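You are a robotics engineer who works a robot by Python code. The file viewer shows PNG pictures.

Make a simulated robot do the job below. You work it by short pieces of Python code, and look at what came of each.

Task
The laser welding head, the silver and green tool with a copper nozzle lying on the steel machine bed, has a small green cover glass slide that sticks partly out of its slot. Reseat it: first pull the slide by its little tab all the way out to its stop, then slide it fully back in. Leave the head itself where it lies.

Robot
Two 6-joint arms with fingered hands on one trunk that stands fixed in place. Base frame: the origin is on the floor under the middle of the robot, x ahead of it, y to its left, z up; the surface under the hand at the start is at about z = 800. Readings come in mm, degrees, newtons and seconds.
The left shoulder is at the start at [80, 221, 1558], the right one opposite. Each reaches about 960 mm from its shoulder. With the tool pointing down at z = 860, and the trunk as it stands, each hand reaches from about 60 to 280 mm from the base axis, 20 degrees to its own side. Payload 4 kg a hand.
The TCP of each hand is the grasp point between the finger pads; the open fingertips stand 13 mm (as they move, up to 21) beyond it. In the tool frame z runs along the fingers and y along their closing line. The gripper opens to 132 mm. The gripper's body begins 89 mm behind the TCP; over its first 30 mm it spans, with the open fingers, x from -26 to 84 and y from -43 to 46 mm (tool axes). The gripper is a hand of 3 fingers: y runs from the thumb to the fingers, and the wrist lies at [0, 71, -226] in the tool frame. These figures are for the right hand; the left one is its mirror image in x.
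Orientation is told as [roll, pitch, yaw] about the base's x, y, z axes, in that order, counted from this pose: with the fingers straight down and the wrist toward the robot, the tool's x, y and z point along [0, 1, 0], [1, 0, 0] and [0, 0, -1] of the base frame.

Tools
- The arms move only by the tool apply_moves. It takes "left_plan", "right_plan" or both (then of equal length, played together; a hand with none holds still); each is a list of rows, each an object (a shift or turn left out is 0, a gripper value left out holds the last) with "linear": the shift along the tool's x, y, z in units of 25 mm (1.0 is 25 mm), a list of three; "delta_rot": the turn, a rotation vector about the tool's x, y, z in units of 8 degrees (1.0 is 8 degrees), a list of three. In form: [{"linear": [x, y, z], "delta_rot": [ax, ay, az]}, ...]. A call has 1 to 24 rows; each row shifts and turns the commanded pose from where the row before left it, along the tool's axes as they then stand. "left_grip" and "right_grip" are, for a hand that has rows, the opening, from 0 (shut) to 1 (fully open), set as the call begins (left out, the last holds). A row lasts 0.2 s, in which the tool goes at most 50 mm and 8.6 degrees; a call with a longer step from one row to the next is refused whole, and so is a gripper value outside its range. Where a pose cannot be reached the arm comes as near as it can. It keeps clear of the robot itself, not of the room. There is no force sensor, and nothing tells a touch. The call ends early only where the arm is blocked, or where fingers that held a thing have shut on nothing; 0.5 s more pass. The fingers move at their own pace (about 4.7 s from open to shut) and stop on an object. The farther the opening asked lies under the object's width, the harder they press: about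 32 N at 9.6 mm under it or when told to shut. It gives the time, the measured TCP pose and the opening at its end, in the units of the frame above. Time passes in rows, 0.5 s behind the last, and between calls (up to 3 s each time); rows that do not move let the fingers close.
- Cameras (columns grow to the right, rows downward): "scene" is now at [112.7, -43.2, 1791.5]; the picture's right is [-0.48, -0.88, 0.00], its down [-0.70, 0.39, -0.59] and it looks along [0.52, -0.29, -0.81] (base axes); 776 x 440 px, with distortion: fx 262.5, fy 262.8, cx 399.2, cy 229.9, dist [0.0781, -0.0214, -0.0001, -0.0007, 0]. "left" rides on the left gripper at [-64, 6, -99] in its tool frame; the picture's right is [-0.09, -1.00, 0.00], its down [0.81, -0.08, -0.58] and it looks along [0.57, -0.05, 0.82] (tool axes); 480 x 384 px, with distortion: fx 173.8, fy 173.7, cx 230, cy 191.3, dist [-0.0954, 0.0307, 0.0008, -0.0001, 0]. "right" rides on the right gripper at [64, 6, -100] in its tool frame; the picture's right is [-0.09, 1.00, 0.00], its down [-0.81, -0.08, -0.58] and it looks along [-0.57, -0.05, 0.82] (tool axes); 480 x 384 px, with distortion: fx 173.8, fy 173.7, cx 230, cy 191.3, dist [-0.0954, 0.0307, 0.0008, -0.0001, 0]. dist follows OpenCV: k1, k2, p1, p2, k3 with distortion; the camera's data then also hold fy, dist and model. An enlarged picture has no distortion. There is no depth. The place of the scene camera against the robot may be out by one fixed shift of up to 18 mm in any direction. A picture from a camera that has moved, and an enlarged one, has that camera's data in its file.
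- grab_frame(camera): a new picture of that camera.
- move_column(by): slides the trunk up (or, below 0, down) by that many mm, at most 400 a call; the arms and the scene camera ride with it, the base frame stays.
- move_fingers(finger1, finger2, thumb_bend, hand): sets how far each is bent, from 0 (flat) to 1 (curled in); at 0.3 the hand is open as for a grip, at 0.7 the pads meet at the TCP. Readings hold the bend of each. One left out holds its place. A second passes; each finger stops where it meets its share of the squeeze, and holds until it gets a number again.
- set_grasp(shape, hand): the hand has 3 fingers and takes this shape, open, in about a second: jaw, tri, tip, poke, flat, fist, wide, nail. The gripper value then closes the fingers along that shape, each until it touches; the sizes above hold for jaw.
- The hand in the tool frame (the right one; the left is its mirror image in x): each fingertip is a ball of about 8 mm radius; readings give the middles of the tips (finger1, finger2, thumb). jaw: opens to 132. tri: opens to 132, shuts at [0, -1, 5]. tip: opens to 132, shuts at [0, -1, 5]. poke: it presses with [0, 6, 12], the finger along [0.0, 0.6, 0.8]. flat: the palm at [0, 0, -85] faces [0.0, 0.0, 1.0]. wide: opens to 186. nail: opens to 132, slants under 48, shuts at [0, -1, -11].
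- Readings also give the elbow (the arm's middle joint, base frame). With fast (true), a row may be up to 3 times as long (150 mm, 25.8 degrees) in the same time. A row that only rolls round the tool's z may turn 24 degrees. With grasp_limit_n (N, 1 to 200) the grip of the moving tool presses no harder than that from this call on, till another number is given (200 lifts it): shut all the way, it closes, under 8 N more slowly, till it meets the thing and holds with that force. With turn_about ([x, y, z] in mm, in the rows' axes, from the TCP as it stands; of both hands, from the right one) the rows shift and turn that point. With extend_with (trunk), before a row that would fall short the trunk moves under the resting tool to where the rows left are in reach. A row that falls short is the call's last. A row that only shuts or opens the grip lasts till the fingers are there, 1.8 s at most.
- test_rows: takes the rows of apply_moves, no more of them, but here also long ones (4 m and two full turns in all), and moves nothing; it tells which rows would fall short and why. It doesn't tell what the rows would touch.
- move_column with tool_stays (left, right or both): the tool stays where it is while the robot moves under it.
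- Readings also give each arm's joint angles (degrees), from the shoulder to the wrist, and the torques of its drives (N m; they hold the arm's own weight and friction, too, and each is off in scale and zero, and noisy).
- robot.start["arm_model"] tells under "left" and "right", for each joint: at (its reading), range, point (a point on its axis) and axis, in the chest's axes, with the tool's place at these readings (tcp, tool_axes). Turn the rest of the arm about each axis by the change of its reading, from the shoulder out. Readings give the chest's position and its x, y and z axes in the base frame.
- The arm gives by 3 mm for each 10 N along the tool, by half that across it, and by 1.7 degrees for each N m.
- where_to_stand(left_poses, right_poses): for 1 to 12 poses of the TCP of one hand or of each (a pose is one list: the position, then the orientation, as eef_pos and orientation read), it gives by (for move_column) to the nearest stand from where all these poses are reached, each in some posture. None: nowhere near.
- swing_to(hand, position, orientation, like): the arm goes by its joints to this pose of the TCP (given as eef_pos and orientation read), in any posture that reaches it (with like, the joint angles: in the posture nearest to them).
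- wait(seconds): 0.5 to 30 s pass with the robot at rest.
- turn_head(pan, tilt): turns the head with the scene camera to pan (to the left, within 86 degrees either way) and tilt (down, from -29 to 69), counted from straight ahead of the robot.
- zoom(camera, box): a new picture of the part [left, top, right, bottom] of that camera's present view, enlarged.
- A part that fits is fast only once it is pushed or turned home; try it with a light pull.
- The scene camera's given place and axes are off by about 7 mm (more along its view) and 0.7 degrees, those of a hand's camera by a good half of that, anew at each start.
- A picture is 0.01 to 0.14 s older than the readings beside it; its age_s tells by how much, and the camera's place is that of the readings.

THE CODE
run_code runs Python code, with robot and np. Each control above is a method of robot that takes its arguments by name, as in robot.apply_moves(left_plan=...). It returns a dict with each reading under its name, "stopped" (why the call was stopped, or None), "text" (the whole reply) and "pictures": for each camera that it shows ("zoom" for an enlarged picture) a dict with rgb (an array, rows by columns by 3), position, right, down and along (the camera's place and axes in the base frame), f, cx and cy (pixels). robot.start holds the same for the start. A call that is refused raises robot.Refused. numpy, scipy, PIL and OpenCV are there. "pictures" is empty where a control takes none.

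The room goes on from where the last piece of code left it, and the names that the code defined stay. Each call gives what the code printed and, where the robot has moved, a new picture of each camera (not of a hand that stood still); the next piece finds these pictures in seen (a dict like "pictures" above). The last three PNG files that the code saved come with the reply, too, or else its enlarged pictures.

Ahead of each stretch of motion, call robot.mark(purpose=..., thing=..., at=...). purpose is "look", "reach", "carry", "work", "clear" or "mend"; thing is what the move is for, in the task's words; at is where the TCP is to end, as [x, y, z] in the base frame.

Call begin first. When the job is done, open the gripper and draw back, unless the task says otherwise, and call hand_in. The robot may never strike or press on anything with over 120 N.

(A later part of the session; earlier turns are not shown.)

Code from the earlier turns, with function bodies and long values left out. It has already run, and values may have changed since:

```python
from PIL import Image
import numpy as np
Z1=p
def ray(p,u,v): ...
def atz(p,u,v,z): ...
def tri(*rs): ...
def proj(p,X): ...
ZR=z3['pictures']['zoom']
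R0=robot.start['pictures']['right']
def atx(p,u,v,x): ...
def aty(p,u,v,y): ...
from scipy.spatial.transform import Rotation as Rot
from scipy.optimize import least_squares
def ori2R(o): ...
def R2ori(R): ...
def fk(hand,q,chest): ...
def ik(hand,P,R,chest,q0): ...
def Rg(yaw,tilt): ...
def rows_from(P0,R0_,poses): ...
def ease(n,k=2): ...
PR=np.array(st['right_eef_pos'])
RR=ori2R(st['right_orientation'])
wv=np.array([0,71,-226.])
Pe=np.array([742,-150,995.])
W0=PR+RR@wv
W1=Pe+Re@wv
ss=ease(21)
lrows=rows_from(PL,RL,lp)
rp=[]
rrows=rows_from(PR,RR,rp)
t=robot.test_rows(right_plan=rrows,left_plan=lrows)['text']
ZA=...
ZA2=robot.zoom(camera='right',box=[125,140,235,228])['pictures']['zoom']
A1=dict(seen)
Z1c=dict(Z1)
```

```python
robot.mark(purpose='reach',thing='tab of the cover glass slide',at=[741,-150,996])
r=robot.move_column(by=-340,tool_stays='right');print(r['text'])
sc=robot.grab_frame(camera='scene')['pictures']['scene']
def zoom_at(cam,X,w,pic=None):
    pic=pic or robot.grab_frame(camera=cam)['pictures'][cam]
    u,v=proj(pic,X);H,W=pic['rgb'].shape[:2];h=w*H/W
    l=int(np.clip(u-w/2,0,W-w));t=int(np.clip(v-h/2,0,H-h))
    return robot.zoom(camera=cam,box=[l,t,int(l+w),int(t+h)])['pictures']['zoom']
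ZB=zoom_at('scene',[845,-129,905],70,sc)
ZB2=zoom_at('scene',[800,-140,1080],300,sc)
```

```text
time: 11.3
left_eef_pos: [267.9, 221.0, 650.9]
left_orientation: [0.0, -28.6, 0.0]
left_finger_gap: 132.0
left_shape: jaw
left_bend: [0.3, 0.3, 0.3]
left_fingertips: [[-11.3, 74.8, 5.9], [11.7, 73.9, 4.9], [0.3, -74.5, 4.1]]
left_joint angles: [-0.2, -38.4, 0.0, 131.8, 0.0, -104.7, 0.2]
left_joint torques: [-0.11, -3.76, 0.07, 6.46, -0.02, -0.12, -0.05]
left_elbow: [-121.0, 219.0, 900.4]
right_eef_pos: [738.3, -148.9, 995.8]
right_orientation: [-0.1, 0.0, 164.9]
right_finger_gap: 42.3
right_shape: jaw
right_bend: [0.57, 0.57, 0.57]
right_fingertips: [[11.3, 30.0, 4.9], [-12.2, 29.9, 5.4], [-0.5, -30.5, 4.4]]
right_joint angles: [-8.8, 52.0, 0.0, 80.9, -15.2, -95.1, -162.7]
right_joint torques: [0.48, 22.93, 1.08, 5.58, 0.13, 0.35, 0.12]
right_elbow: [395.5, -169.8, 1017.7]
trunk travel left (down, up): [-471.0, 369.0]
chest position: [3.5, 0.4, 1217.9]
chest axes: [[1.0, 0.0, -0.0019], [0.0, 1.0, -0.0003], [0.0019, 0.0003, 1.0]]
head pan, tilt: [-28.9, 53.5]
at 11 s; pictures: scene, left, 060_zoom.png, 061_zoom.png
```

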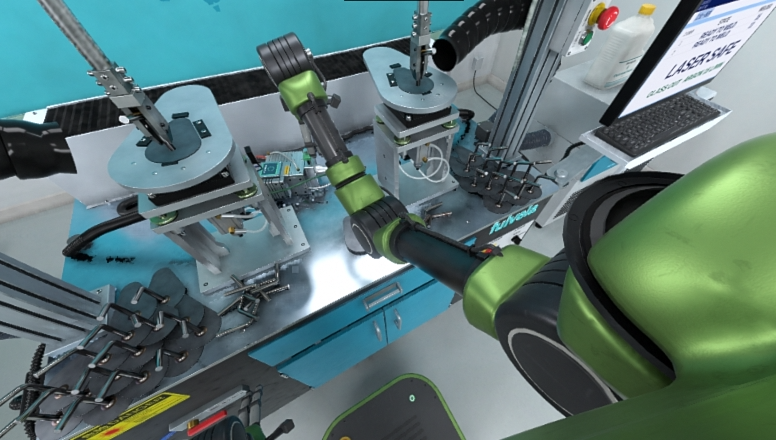

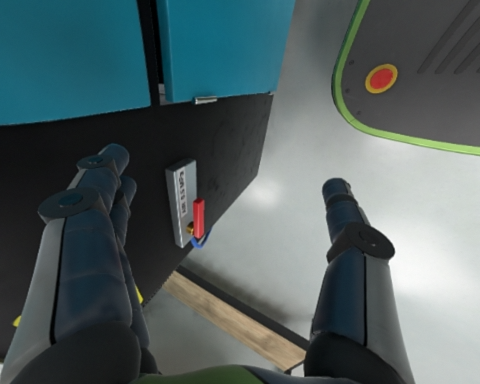

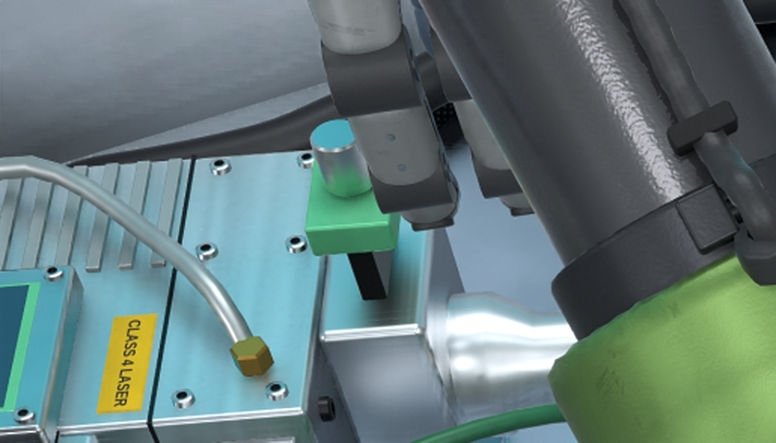

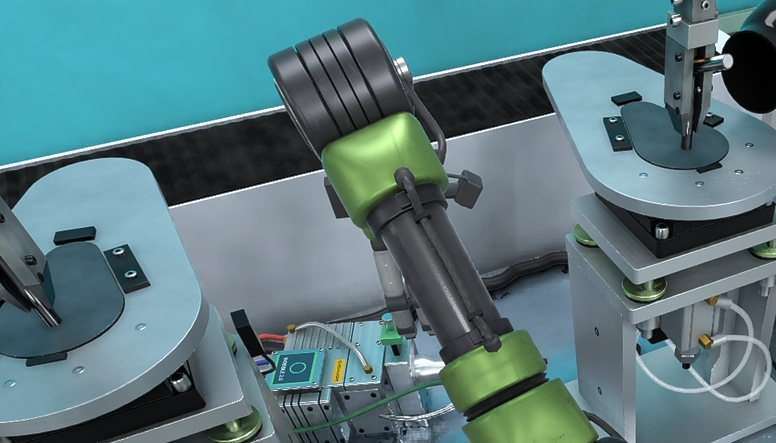

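```python
off=proj(ZB,[795,-87.5,886.5])-(276,391);print(off,proj(ZB,[893.2,-125.1,884])-(307,160))
ZBc=dict(ZB);ZBc['cx']=ZB['cx']-off[0];ZBc['cy']=ZB['cy']-off[1]
print('knob top',tri(ray(Z1c,348,146),ray(ZBc,337,135)))
Pc=np.array(r['right_eef_pos']);Rc=ori2R(r['right_orientation'])
T=np.array([836,-129,957.])
ps=[]
for s in ease(8):
    p=Pc+(T-Pc)*s;p[2]=Pc[2]+(T[2]-Pc[2])*s**1.6;ps.append((p,Rc))
rows=rows_from(Pc,Rc,ps)
t=robot.test_rows(right_plan=rows+[{'linear':[0,0,2.6]}])['text'];print(t)
if t.startswith('every row'):
    robot.mark(purpose='reach',thing='tab of the cover glass slide',at=[836,-129,957])
    r=robot.apply_moves(right_plan=rows);print(r['text'])
    ZC=zoom_at('right',[836,-129,920],90)
    ZCs=zoom_at('scene',[850,-129,925],70)
    Image.fromarray(ZC['rgb']).resize((1440,1152),Image.LANCZOS).save('c.png')
    Image.fromarray(ZCs['rgb']).resize((1552,886),Image.LANCZOS).save('cs.png')
```

```text
[47.1 47.2] [43.3 44. ]
knob top (array([ 835.1, -129.1,  929.6]), [0.3, 0.3])
every row is in reach
right fingertips at the last pose, as now bent (base frame): [[805.0, -133.0, 887.0], [812.0, -110.0, 887.0], [866.0, -137.0, 888.0]]
time: 13.3
left_eef_pos: [267.9, 221.1, 650.6]
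left_orientation: [0.0, -28.6, 0.0]
left_finger_gap: 132.0
left_shape: jaw
left_bend: [0.3, 0.3, 0.3]
left_fingertips: [[-11.3, 74.8, 5.9], [11.7, 73.9, 4.9], [0.3, -74.5, 4.1]]
left_joint angles: [-0.2, -38.5, 0.0, 131.8, 0.0, -104.7, 0.2]
left_joint torques: [-0.29, -4.39, 0.19, 6.29, -0.04, -0.07, -0.02]
left_elbow: [-125.6, 221.4, 900.2]
right_eef_pos: [838.6, -129.3, 957.7]
right_orientation: [0.0, -0.1, 164.9]
right_finger_gap: 42.3
right_shape: jaw
right_bend: [0.57, 0.57, 0.57]
right_fingertips: [[11.3, 30.0, 4.9], [-12.2, 29.9, 5.4], [-0.5, -30.5, 4.4]]
right_joint angles: [-9.2, 67.0, 0.0, 42.4, -16.2, -72.5, -156.0]
right_joint torques: [0.51, 25.33, 1.39, 7.31, 0.08, 0.5, 0.2]
right_elbow: [435.5, -163.6, 1108.6]
right joints allow a turn about the tool's z of: [30.0, -10.0]
trunk travel left (down, up): [-471.0, 369.0]
chest position: [3.8, 0.5, 1217.9]
chest axes: [[1.0, 0.0, -0.0022], [0.0, 1.0, -0.0003], [0.0022, 0.0003, 1.0]]
head pan, tilt: [-28.9, 53.5]
at 13 s; pictures: scene, right, c.png, cs.png
```

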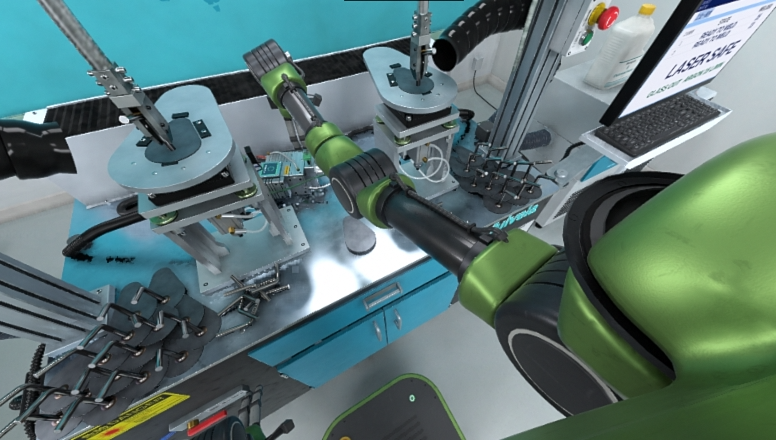

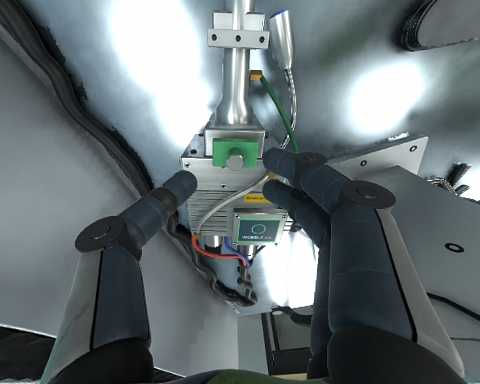

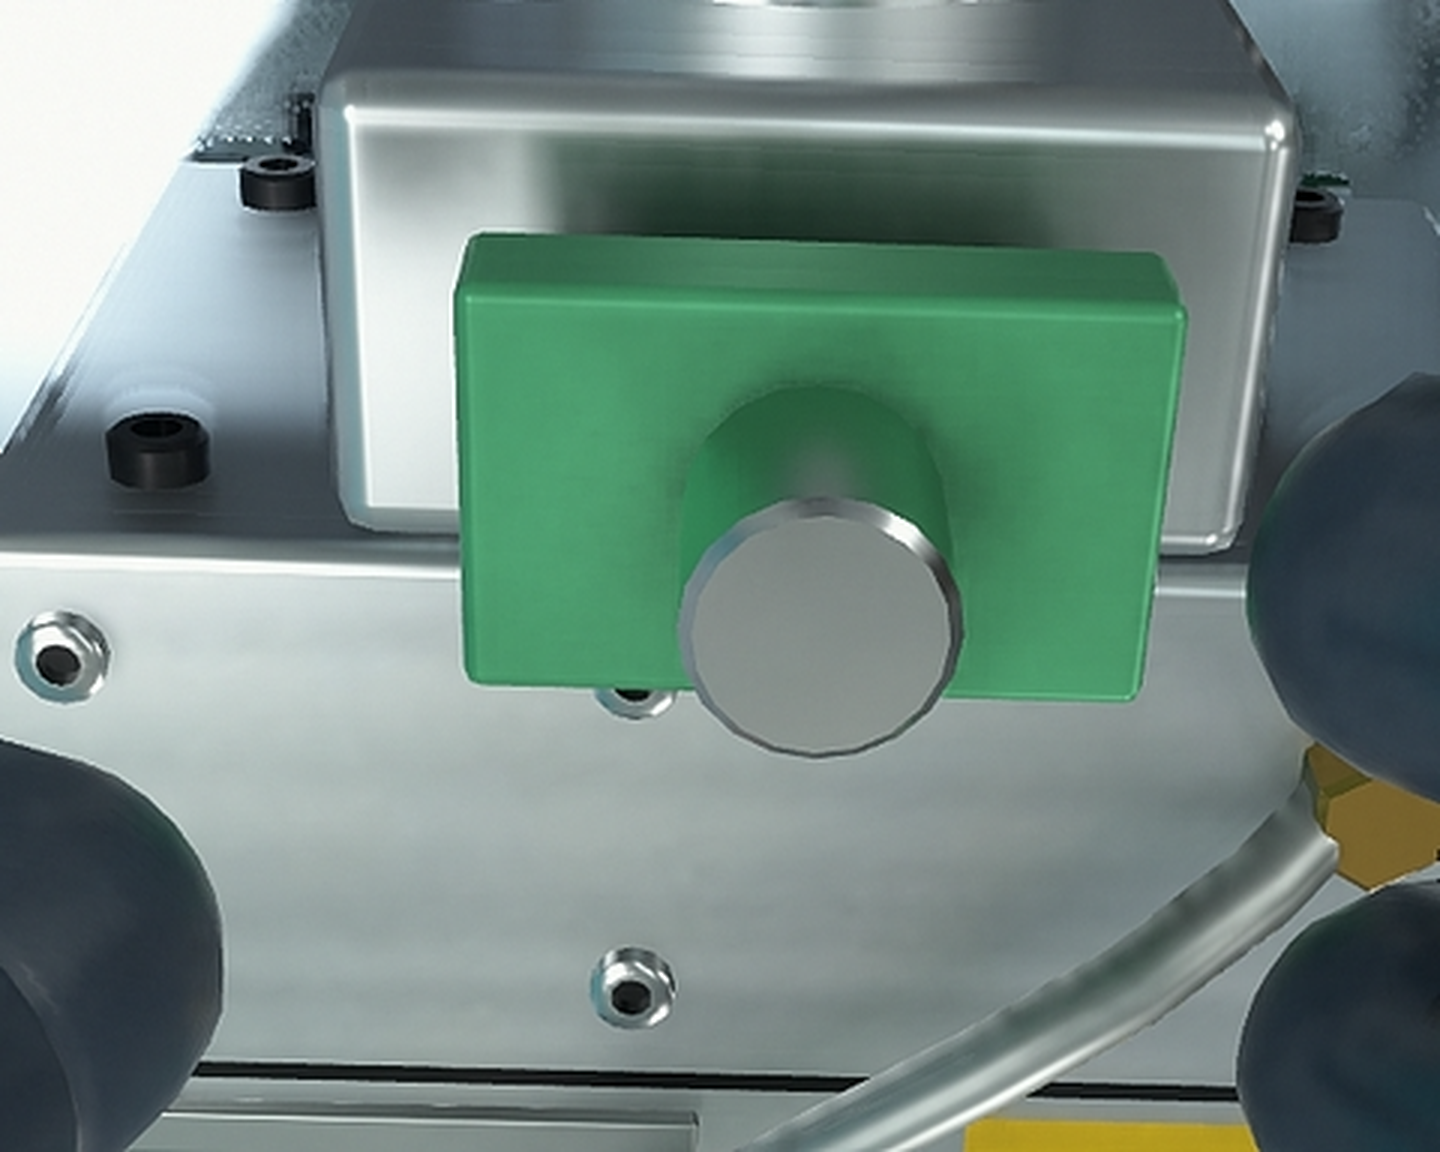

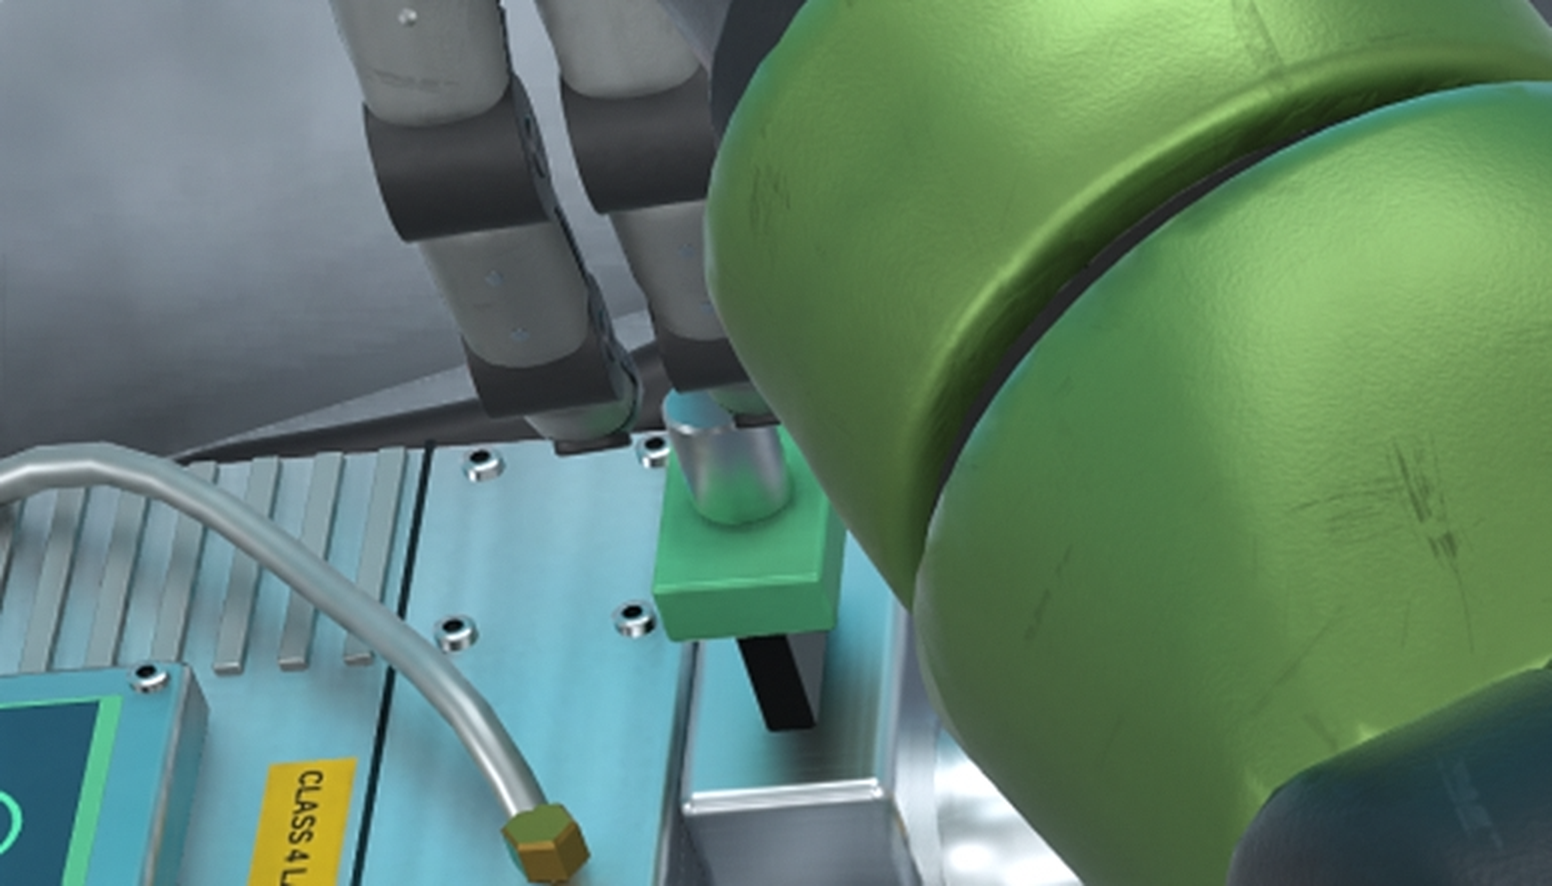

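```python
C1=dict(seen);rC=r
for n,a,b in [('screw far',(208,624),(60,662)),('cap corner',(305,476),(457,293)),('holder far',(328,327),(350,113)),('holder near',(875,337),(1276,130)),('brass',(1009,725),(1385,835)),('bolt',(275,478),(157,430))]:
    print(n,tri(ray(ZA2,a[0]/3,a[1]/3),ray(ZC,b[0]/3,b[1]/3)))
for zz in (908,911,914):
    c=np.array([atz(ZC,u/3,v/3,zz) for u,v in [(457,293),(1187,313),(1140,702),(466,684)]]);print(zz,c.mean(0),np.linalg.norm(c-np.roll(c,1,0),axis=1))
for zz in (924,927,930,933):
    print(atz(ZC,820/3,636/3,zz),np.linalg.norm(atz(ZC,679/3,630/3,zz)-atz(ZC,963/3,630/3,zz)))
ZF=robot.zoom(camera='right',box=[160,120,310,240])['pictures']['zoom']
from PIL import ImageDraw
def overlay(Z,r,name,k=3):
    im=Image.fromarray(Z['rgb']).resize((Z['rgb'].shape[1]*k,Z['rgb'].shape[0]*k),Image.LANCZOS);d=ImageDraw.Draw(im)
    P=np.array(r['right_eef_pos']);R=ori2R(r['right_orientation'])
    for t in r['right_fingertips']:
        X=P+R@np.array(t);v=X-Z['position'];v/=np.linalg.norm(v);a=np.cross(v,[0,0,1]);a/=np.linalg.norm(a);b=np.cross(v,a)
        d.line([tuple(k*proj(Z,X+8*(a*np.cos(q)+b*np.sin(q)))) for q in np.linspace(0,6.3,50)],fill='red',width=2)
    im.save(name)
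overlay(ZF,r,'f.png')
```

```text
screw far (array([ 883.2, -129.4,  894.1]), [0.7, 0.7])
cap corner (array([ 843.6, -149.8,  918.9]), [0.7, 0.7])
holder far (array([ 851.5, -153.8,  890.4]), [0.7, 0.7])
holder near (array([ 800.3, -133.2,  889.5]), [0.5, 0.5])
brass (array([805.3, -89.1, 898.4]), [0.5, 0.5])
bolt (array([ 874.4, -137.6,  881.2]), [0.8, 0.8])
908 [ 831.9 -127.4  908. ] [23.8 40.2 23.9 40.5]
911 [ 831.5 -128.6  911. ] [23.3 39.3 23.4 39.6]
914 [ 831.1 -129.9  914. ] [22.8 38.5 22.9 38.8]
[ 832. -127.  924.] 14.958616317087658
[ 831.6 -128.4  927. ] 14.615790885832876
[ 831.1 -129.8  930. ] 14.272965454577987
[ 830.7 -131.2  933. ] 13.930140023323094
at 13 s; pictures: f.png
```

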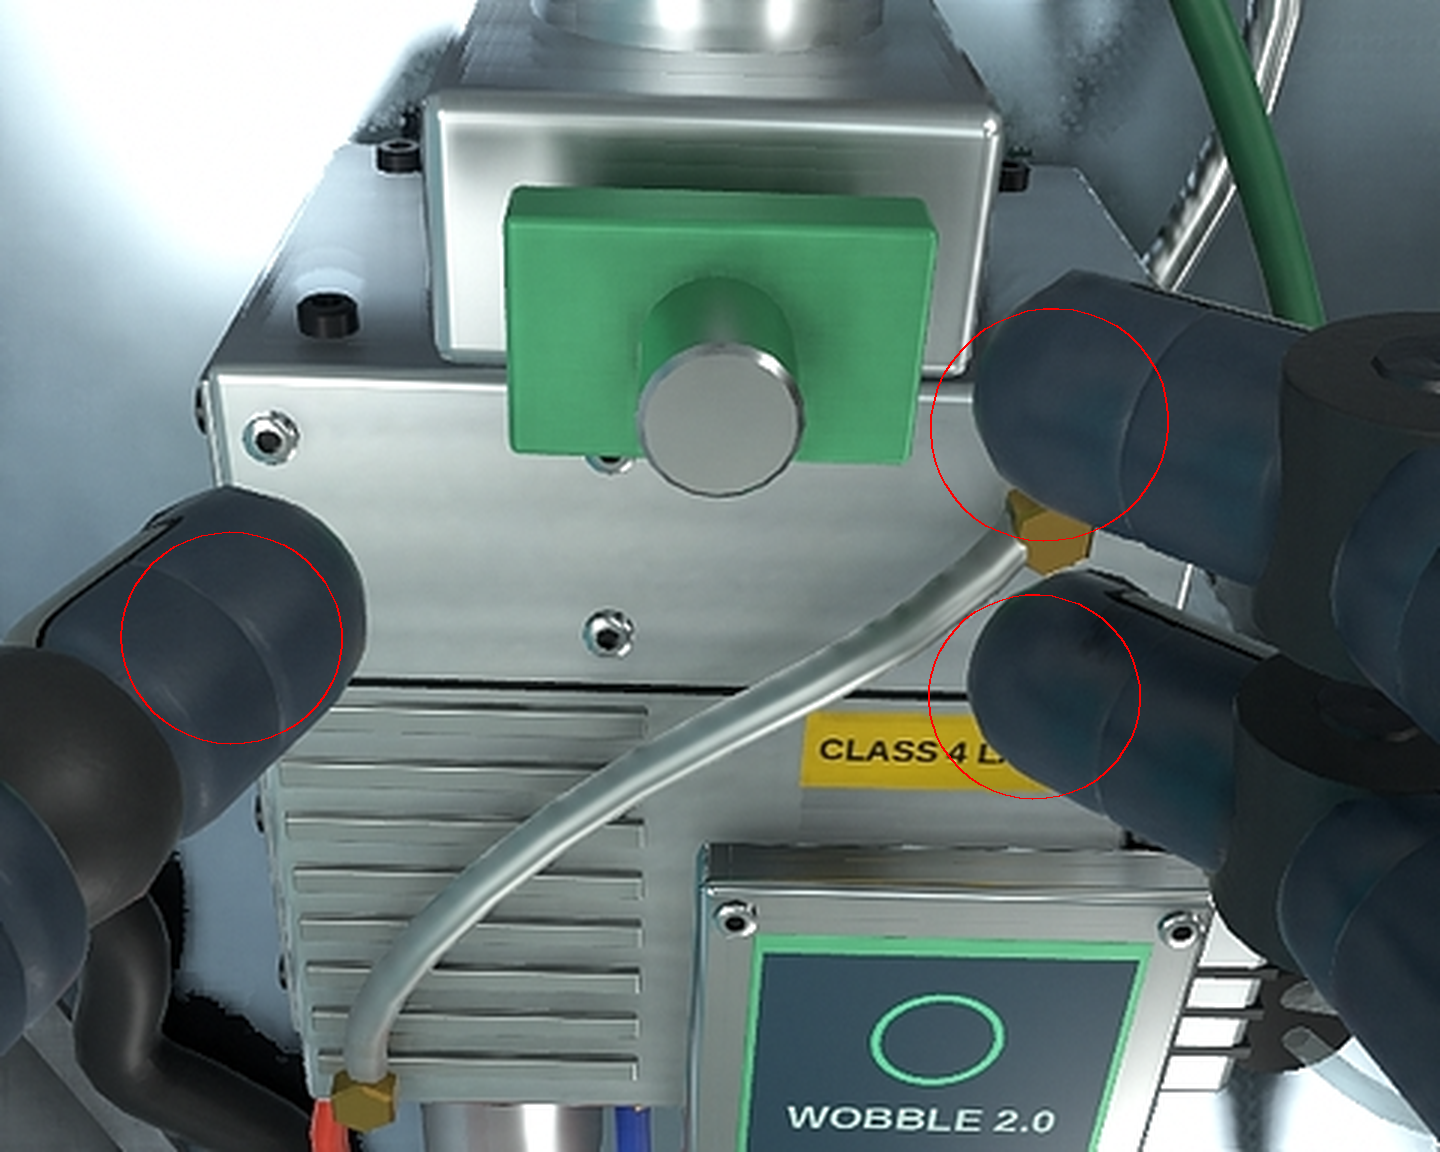

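```python
ZC2=robot.zoom(camera='right',box=[190,10,300,98])['pictures']['zoom']
Image.fromarray(ZC2['rgb']).resize((1440,1152),Image.LANCZOS).save('c2.png')
Image.fromarray(ZA['rgb'][130:230,190:330]).resize((1400,1000),Image.LANCZOS).save('za.png')
Image.fromarray(ZR['rgb'][190:290,320:460]).resize((1400,1000),Image.LANCZOS).save('zr.png')
```

```text
at 13 s; pictures: c2.png, za.png, zr.png
```

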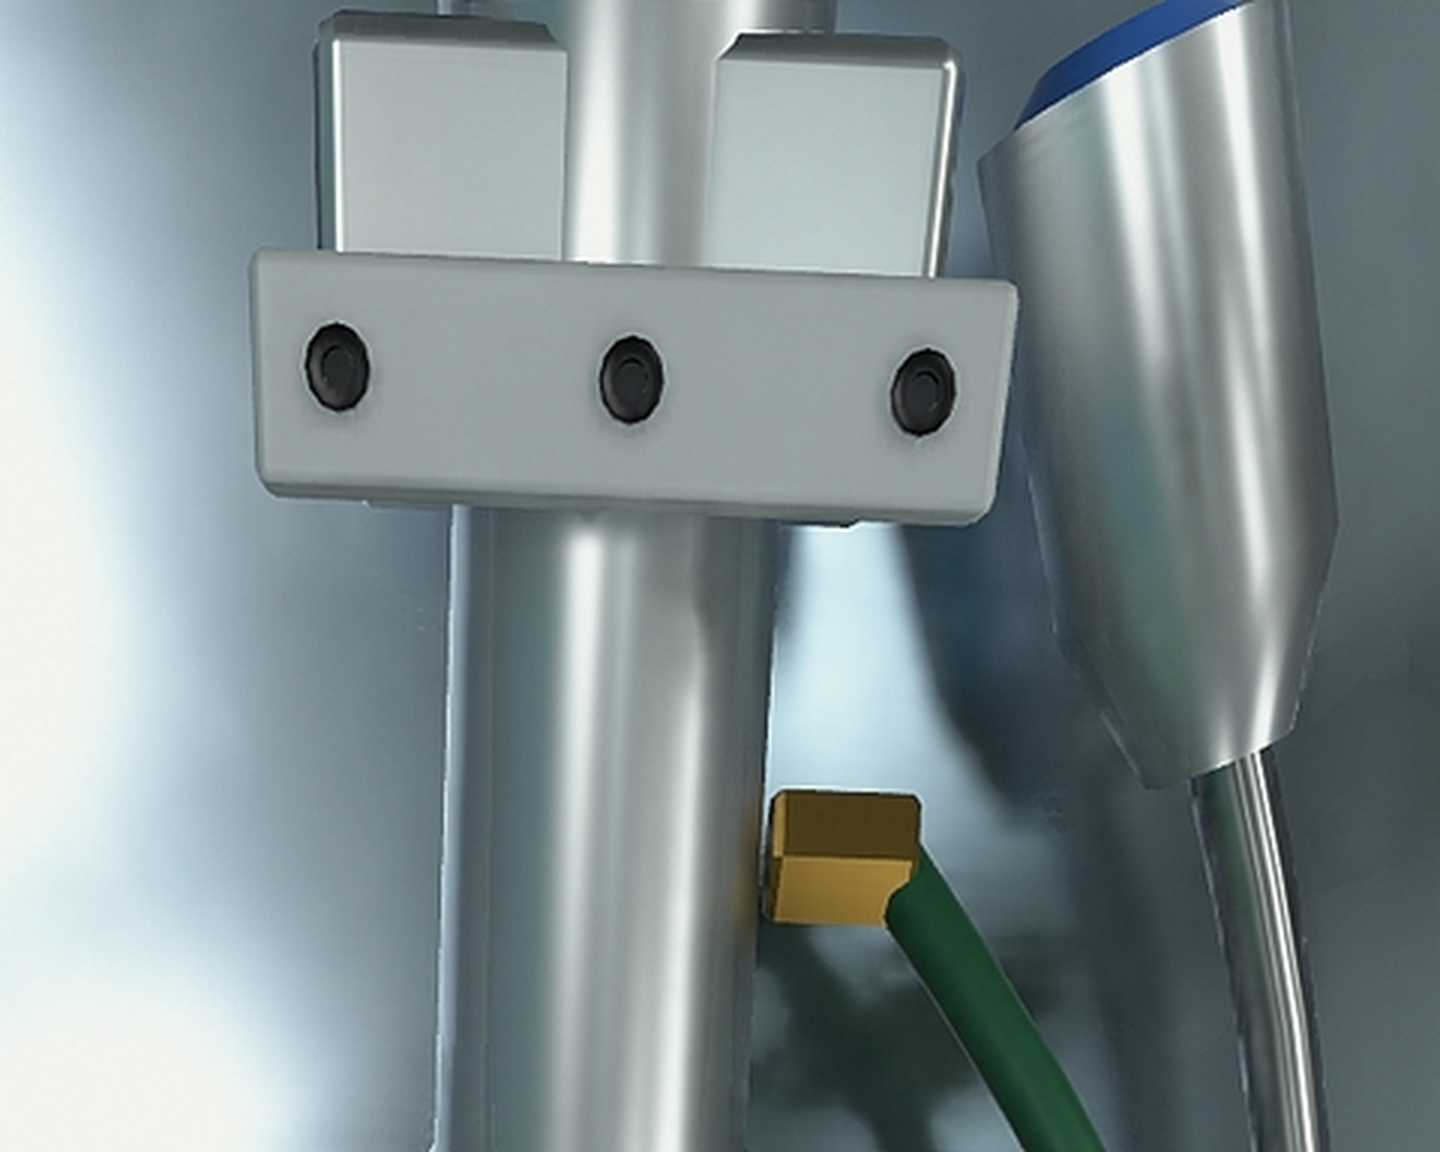

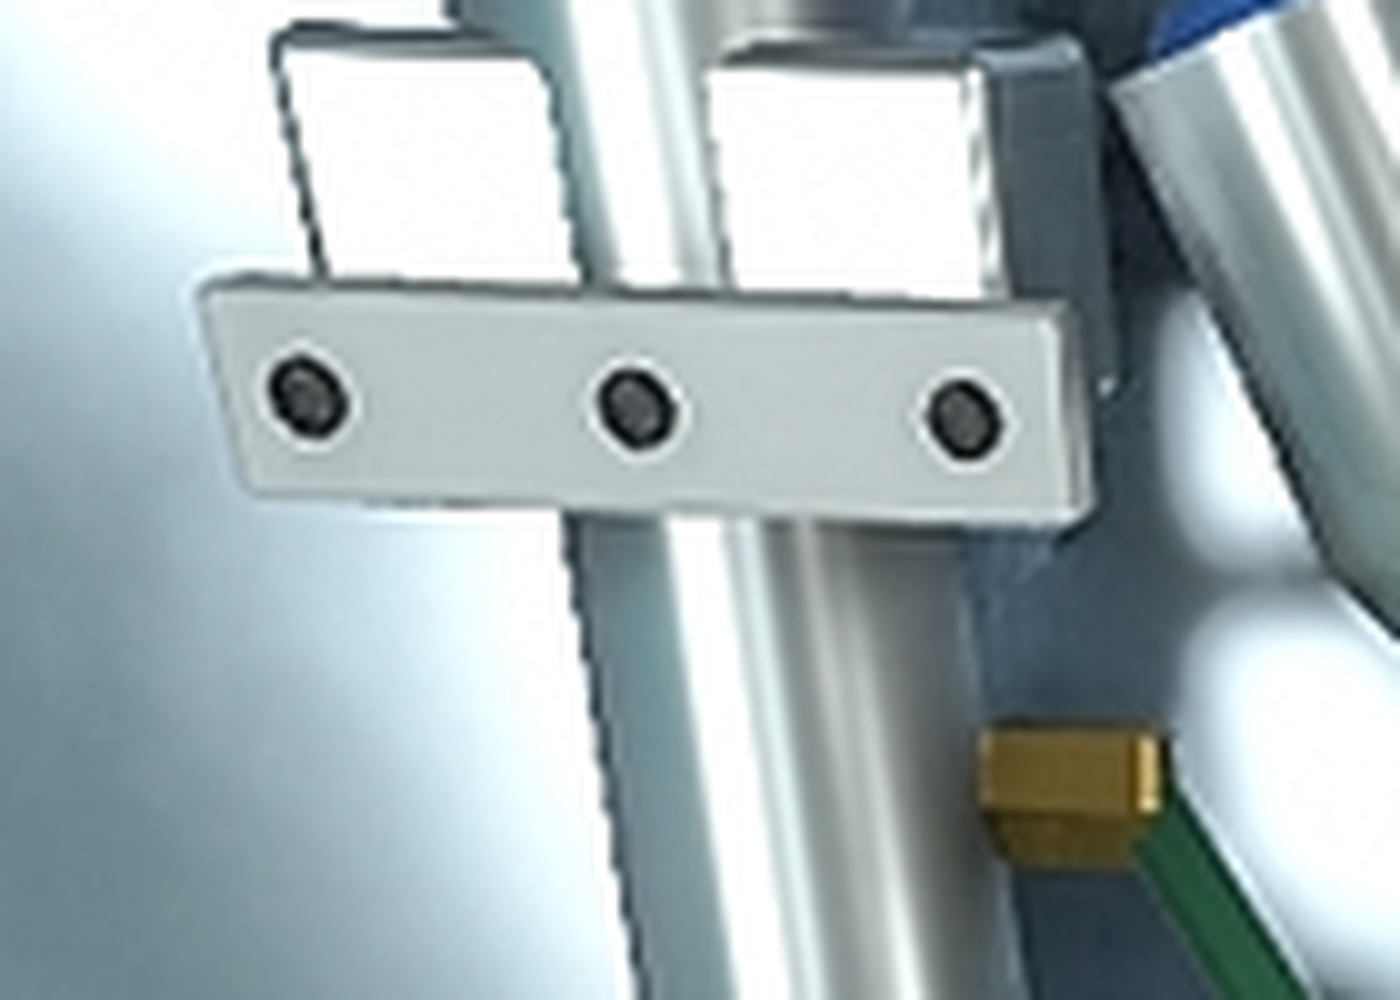

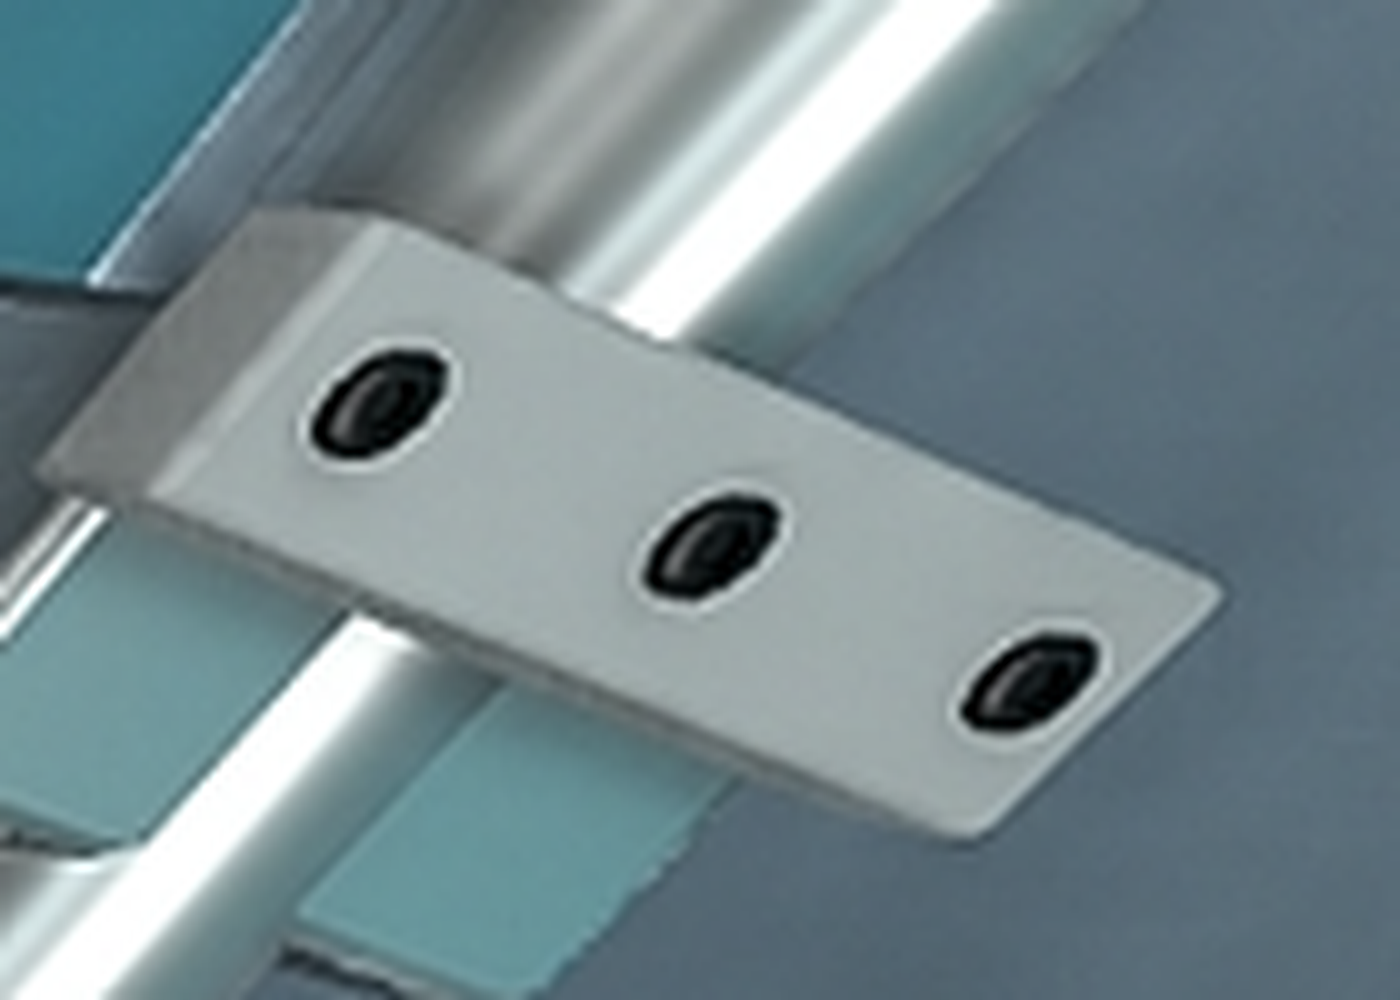

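```python
def corr(p,e,dp=None):
    B=np.array([p['right'],p['down'],p['along']]).T
    B2=B@Rot.from_rotvec(np.radians(e[3:6])).as_matrix();q=dict(p);pos=p['position']+B@e[:3]
    if dp is not None:
        pos=pos+dp[:3];B2=Rot.from_rotvec(np.radians(dp[3:])).as_matrix()@B2
    q['position']=pos;q['right'],q['down'],q['along']=B2.T;return q
# (picture, cam, pose id, scale, offset, {name:(u,v)})
OBS=[(ZR,'h',0,10,(320,190),dict(b1=(380,404),b2=(712,547),b3=(1030,683))),
(ZA,'h',1,10,(190,130),dict(b1=(965,420),b2=(637,408),b3=(308,397))),
(ZC2,'h',2,3,(0,0),dict(b1=(923,392),b2=(631,379),b3=(337,366))),
(ZA2,'h',1,3,(0,0),dict(sf=(206,627),sn=(1114,651),sn2=(1122,826),c1=(305,478),hf=(328,327),hn=(875,337),br=(1008,728))),
(ZC,'h',2,3,(0,0),dict(sf=(57,665),sm2=(631,996),c1=(457,293),c2=(1187,313),c3=(1140,702),c4=(466,684),hf=(350,113),hn=(1276,130),k=(820,636),br=(1385,835))),
(Z1,'s',3,1,(0,0),dict(b1=(712,317),b2=(711,260),b3=(710,202),sf=(297,113),sn=(284,409),sn2=(187,420),sm2=(198,231),sm=(292,222),c1=(409,126),c2=(406,240),c3=(315,247),c4=(319,130),k=(348,146),br=(255,368),hn=(429,331))),
(ZCs,'s',4,2,(0,0),dict(sf=(654,445),sm2=(455,627),sm=(633,613),c2=(820,578),c3=(653,588),br=(535,826),hn=(876,792))),
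(ZB,'s',5,1,(0,0),dict(sf=(307,158),sn=(276,388),sn2=(182,396),sm2=(206,248),sm=(295,241),k=(337,135),c3=(305,229),br=(247,348)))]
Pm=np.array(rC['right_eef_pos']);Rm=ori2R(rC['right_orientation'])
TIPS=[(Pm+Rm@np.array(t),np.array(u)/3) for t,u in [([12,29.7,5],(1090,397)),([-12,29.7,5],(1071,675)),([0,-30.4,4.2],(245,620))]]
names=sorted({n for o in OBS for n in o[5]})
X0={n:tri(*[ray(o[0],o[5][n][0]/o[3]+o[4][0],o[5][n][1]/o[3]+o[4][1]) for o in OBS if n in o[5]])[0] for n in names}
def res(x):
    eh,es=x[:6],x[6:12];dps=x[12:48].reshape(6,6);X=dict(zip(names,x[48:].reshape(-1,3)));out=[]
    for p,c,i,k,of,d in OBS:
        q=corr(p,eh if c=='h' else es,dps[i])
        for n,uv in d.items():
            dist=np.linalg.norm(X[n]-q['position'])
            out+=list((proj(q,X[n])-(np.array(uv)/k+of-(0.5-0.5/k)))/p['f']*dist/0.35)
    q=corr(ZF,eh)
    for Xt,uv in TIPS: out+=list((proj(q,Xt)-uv)/ZF['f']*125/0.6)
    out+=list(eh/[2.5,2.5,4,.35,.35,.35])+list(es/[12,12,15,.7,.7,.7])+list((dps/[.4,.4,.4,.06,.06,.06]).ravel())
    return np.array(out)
s=least_squares(res,np.r_[np.zeros(48),np.concatenate([X0[n] for n in names])])
EH,ES=s.x[:6],s.x[6:12];XB=dict(zip(names,s.x[48:].reshape(-1,3)))
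cov=np.sqrt(np.diag(np.linalg.inv(s.jac.T@s.jac)))
np.set_printoptions(precision=2)
print(s.cost,len(s.fun)-len(s.x),EH,ES)
for n,c in zip(names,cov[48:].reshape(-1,3)): print(n,XB[n],c)
print('cap centre',np.mean([XB[c] for c in ('c1','c2','c3','c4')],0))
```

```text
23.99916318510551 70 [-2.75  0.73  3.76 -0.16  0.44  0.13] [ 3.77  8.9  -1.45 -0.38  0.47  0.47]
b1 [ 782.54 -200.8   867.02] [0.53 0.43 1.14]
b2 [ 801.05 -208.36  867.24] [0.59 0.48 1.16]
b3 [ 819.51 -215.9   867.58] [0.66 0.54 1.2 ]
br [807.69 -85.05 893.86] [0.56 0.68 1.21]
c1 [ 846.19 -147.01  914.97] [0.69 0.66 1.22]
c2 [ 811.48 -132.58  914.35] [0.54 0.59 1.12]
c3 [ 819.98 -111.64  915.11] [0.57 0.65 1.12]
c4 [ 855.08 -126.19  915.85] [0.72 0.73 1.27]
hf [ 854.41 -150.53  885.52] [0.83 0.73 1.61]
hn [ 802.67 -129.8   885.02] [0.52 0.56 1.19]
k [ 833.5  -129.37  930.82] [0.6  0.65 1.1 ]
sf [ 887.12 -125.44  888.68] [0.83 0.79 1.28]
sm [ 852.79 -111.07  888.11] [1.49 0.73 1.65]
sm2 [861.1  -87.87 889.11] [0.74 0.79 1.24]
sn [794.62 -87.42 888.77] [0.64 0.66 1.31]
sn2 [804.02 -64.11 888.75] [0.68 0.75 1.34]
cap centre [ 833.18 -129.35  915.07]
at 13 s; pictures: none, as the robot has not moved
```

```python
def show(r):
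    for k in ('stopped','time','right_eef_pos','right_orientation','right_finger_gap','right_fingertips','right_joint angles','right_joint torques','chest position'): print(k,r.get(k))
def shift(d,n,k=2,**kw):
    global r
    R=ori2R(r['right_orientation']);P=np.array(r['right_eef_pos'])
    rows=rows_from(P,R,[(P+np.array(d,float)*s,R) for s in ease(n,k)])
    r=robot.apply_moves(right_plan=rows,**kw);show(r);return r
def views(tag):
    zh=robot.zoom(camera='right',box=[170,100,290,196])['pictures']['zoom']
    zs=robot.zoom(camera='scene',box=[274,130,344,172])['pictures']['zoom']
    Image.fromarray(zh['rgb']).resize((960,768),Image.LANCZOS).save(f'h_{tag}.png')
    Image.fromarray(zs['rgb']).resize((zs['rgb'].shape[1]*2,zs['rgb'].shape[0]*2),Image.LANCZOS).save(f's_{tag}.png')
    return corr(zh,EH),corr(zs,ES)
T=np.array([836.2,-130.1,929.6])
robot.mark(purpose='reach',thing='tab of the cover glass slide',at=list(T))
shift(T-np.array(r['right_eef_pos']),5,right_grip=0.19)
HD,SD=views('d')
print(2*proj(HD,XB['k']),2*proj(HD,XB['c1']),2*proj(HD,XB['hf']),2*proj(HD,XB['hn']))
```

```text
stopped None
time 14.6
right_eef_pos [835.5, -129.4, 927.1]
right_orientation [0.0, 0.0, 164.9]
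right_finger_gap 24.8
right_fingertips [[12.0, 21.0, 4.4], [-12.2, 20.9, 5.1], [-0.1, -22.1, 4.2]]
right_joint angles [-9.1, 64.6, 0.0, 42.3, -16.4, -70.1, -155.3]
right_joint torques [0.42, 25.13, 1.16, 7.24, 0.06, 0.59, 0.2]
chest position [3.8, 0.4, 1217.9]
[533.46 684.78] [322.36 468.53] [262.06 347.73] [791.05 358.84]
at 15 s; pictures: scene, right, h_d.png, s_d.png
```

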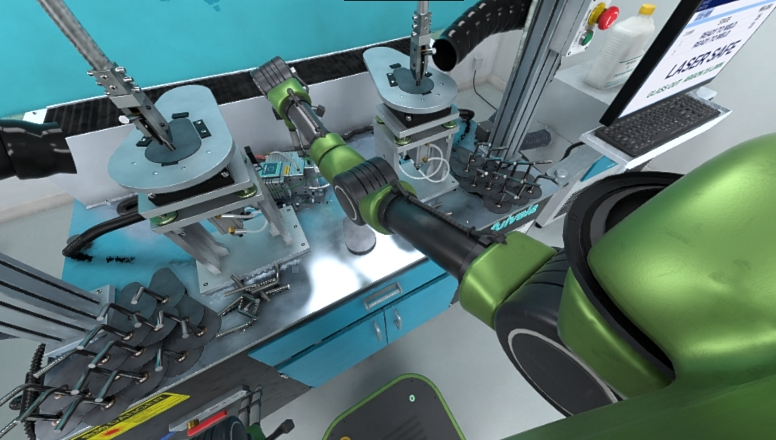

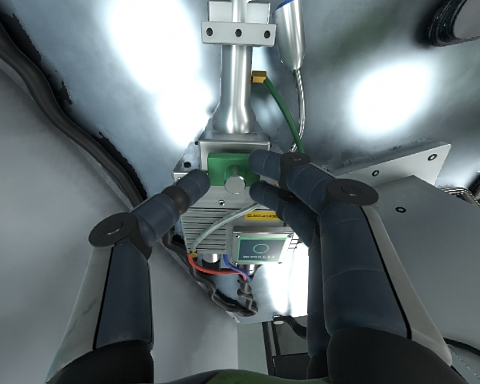

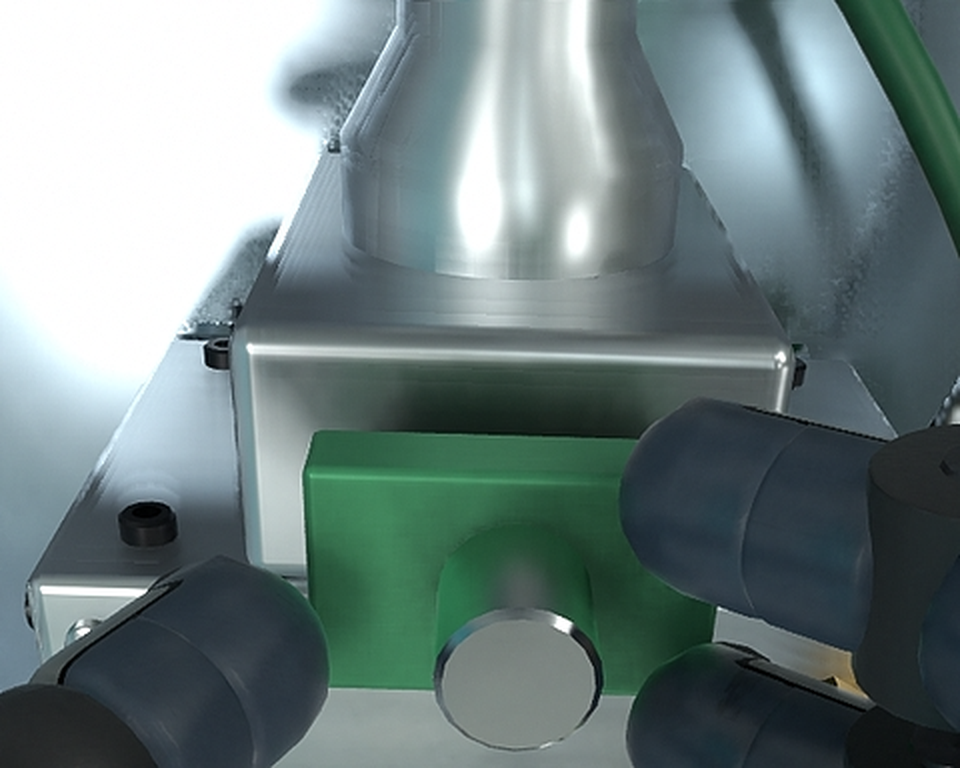

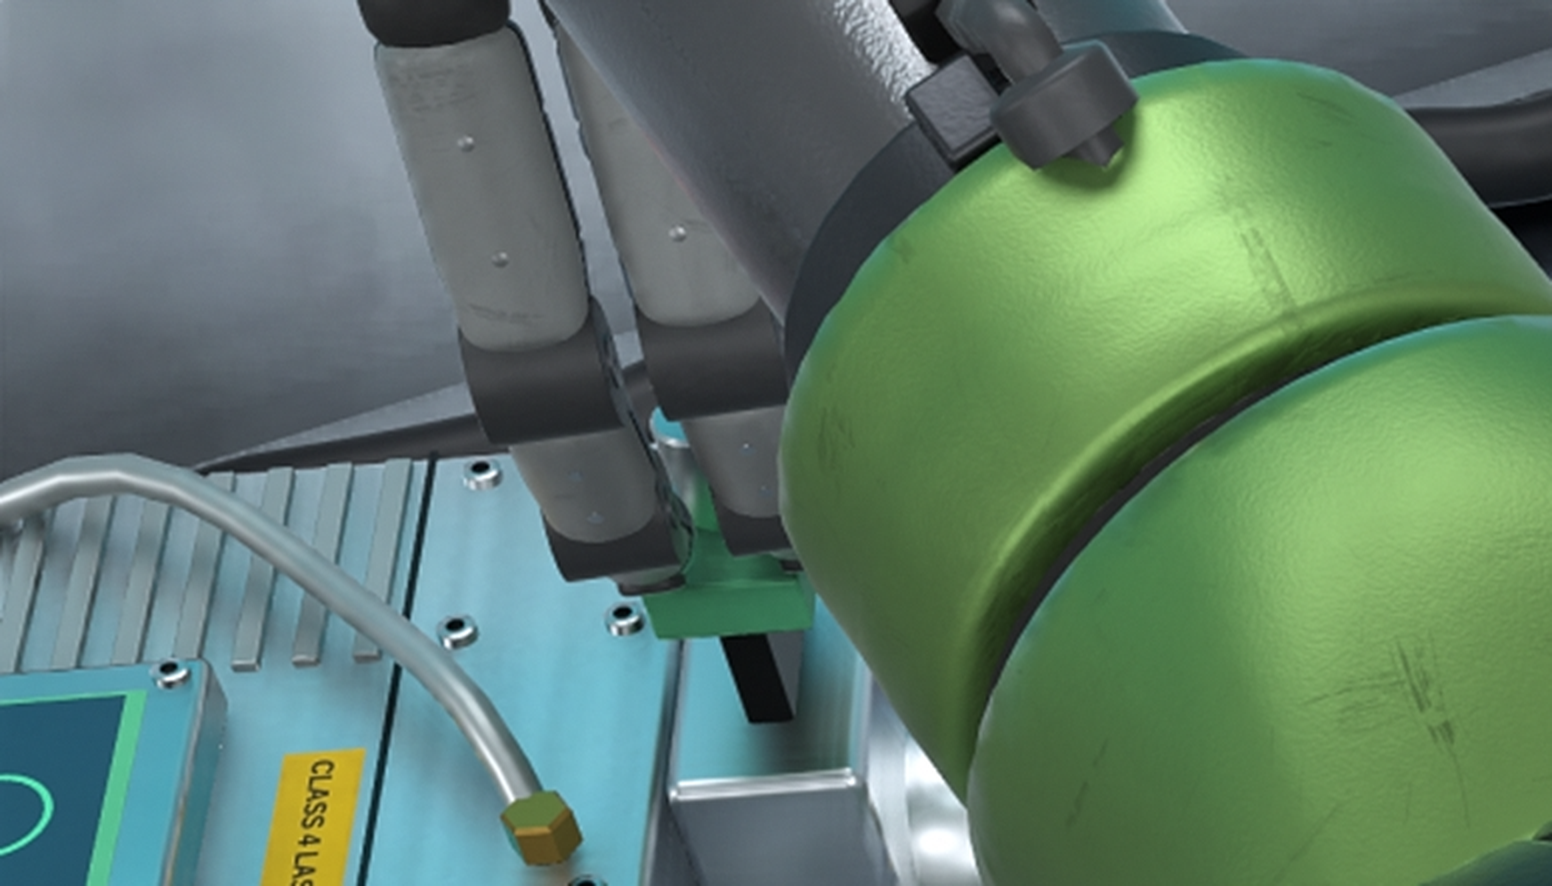

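```python
def views(tag):
    zh=robot.zoom(camera='right',box=[170,115,290,211])['pictures']['zoom']
    zs=robot.zoom(camera='scene',box=[270,130,340,172])['pictures']['zoom']
    Image.fromarray(zh['rgb']).resize((960,768),Image.LANCZOS).save(f'h_{tag}.png')
    Image.fromarray(zs['rgb']).resize((zs['rgb'].shape[1]*2,zs['rgb'].shape[0]*2),Image.LANCZOS).save(f's_{tag}.png')
    return corr(zh,EH),corr(zs,ES)
robot.mark(purpose='reach',thing='tab of the cover glass slide',at=[837,-130,928])
r=robot.apply_moves(right_plan=[{'linear':[0,-1.5/25,-1.0/25]}]+[{'linear':[0,0,0]}]*4,right_grip=0,grasp_limit_n=12);show(r)
HG,SG=views('g')
```

```text
stopped None
time 16.2
right_eef_pos [836.5, -131.3, 927.6]
right_orientation [0.0, 0.0, 164.9]
right_finger_gap 1.6
right_fingertips [[11.9, 6.6, 4.8], [-12.3, 11.6, 4.8], [-0.3, -7.7, 4.3]]
right_joint angles [-9.0, 64.9, 0.0, 41.8, -16.4, -69.9, -155.3]
right_joint torques [0.85, 26.14, 1.24, 7.27, 0.33, 0.25, 0.17]
chest position [3.1, 0.0, 1218.8]
at 16 s; pictures: scene, right, h_g.png, s_g.png
```

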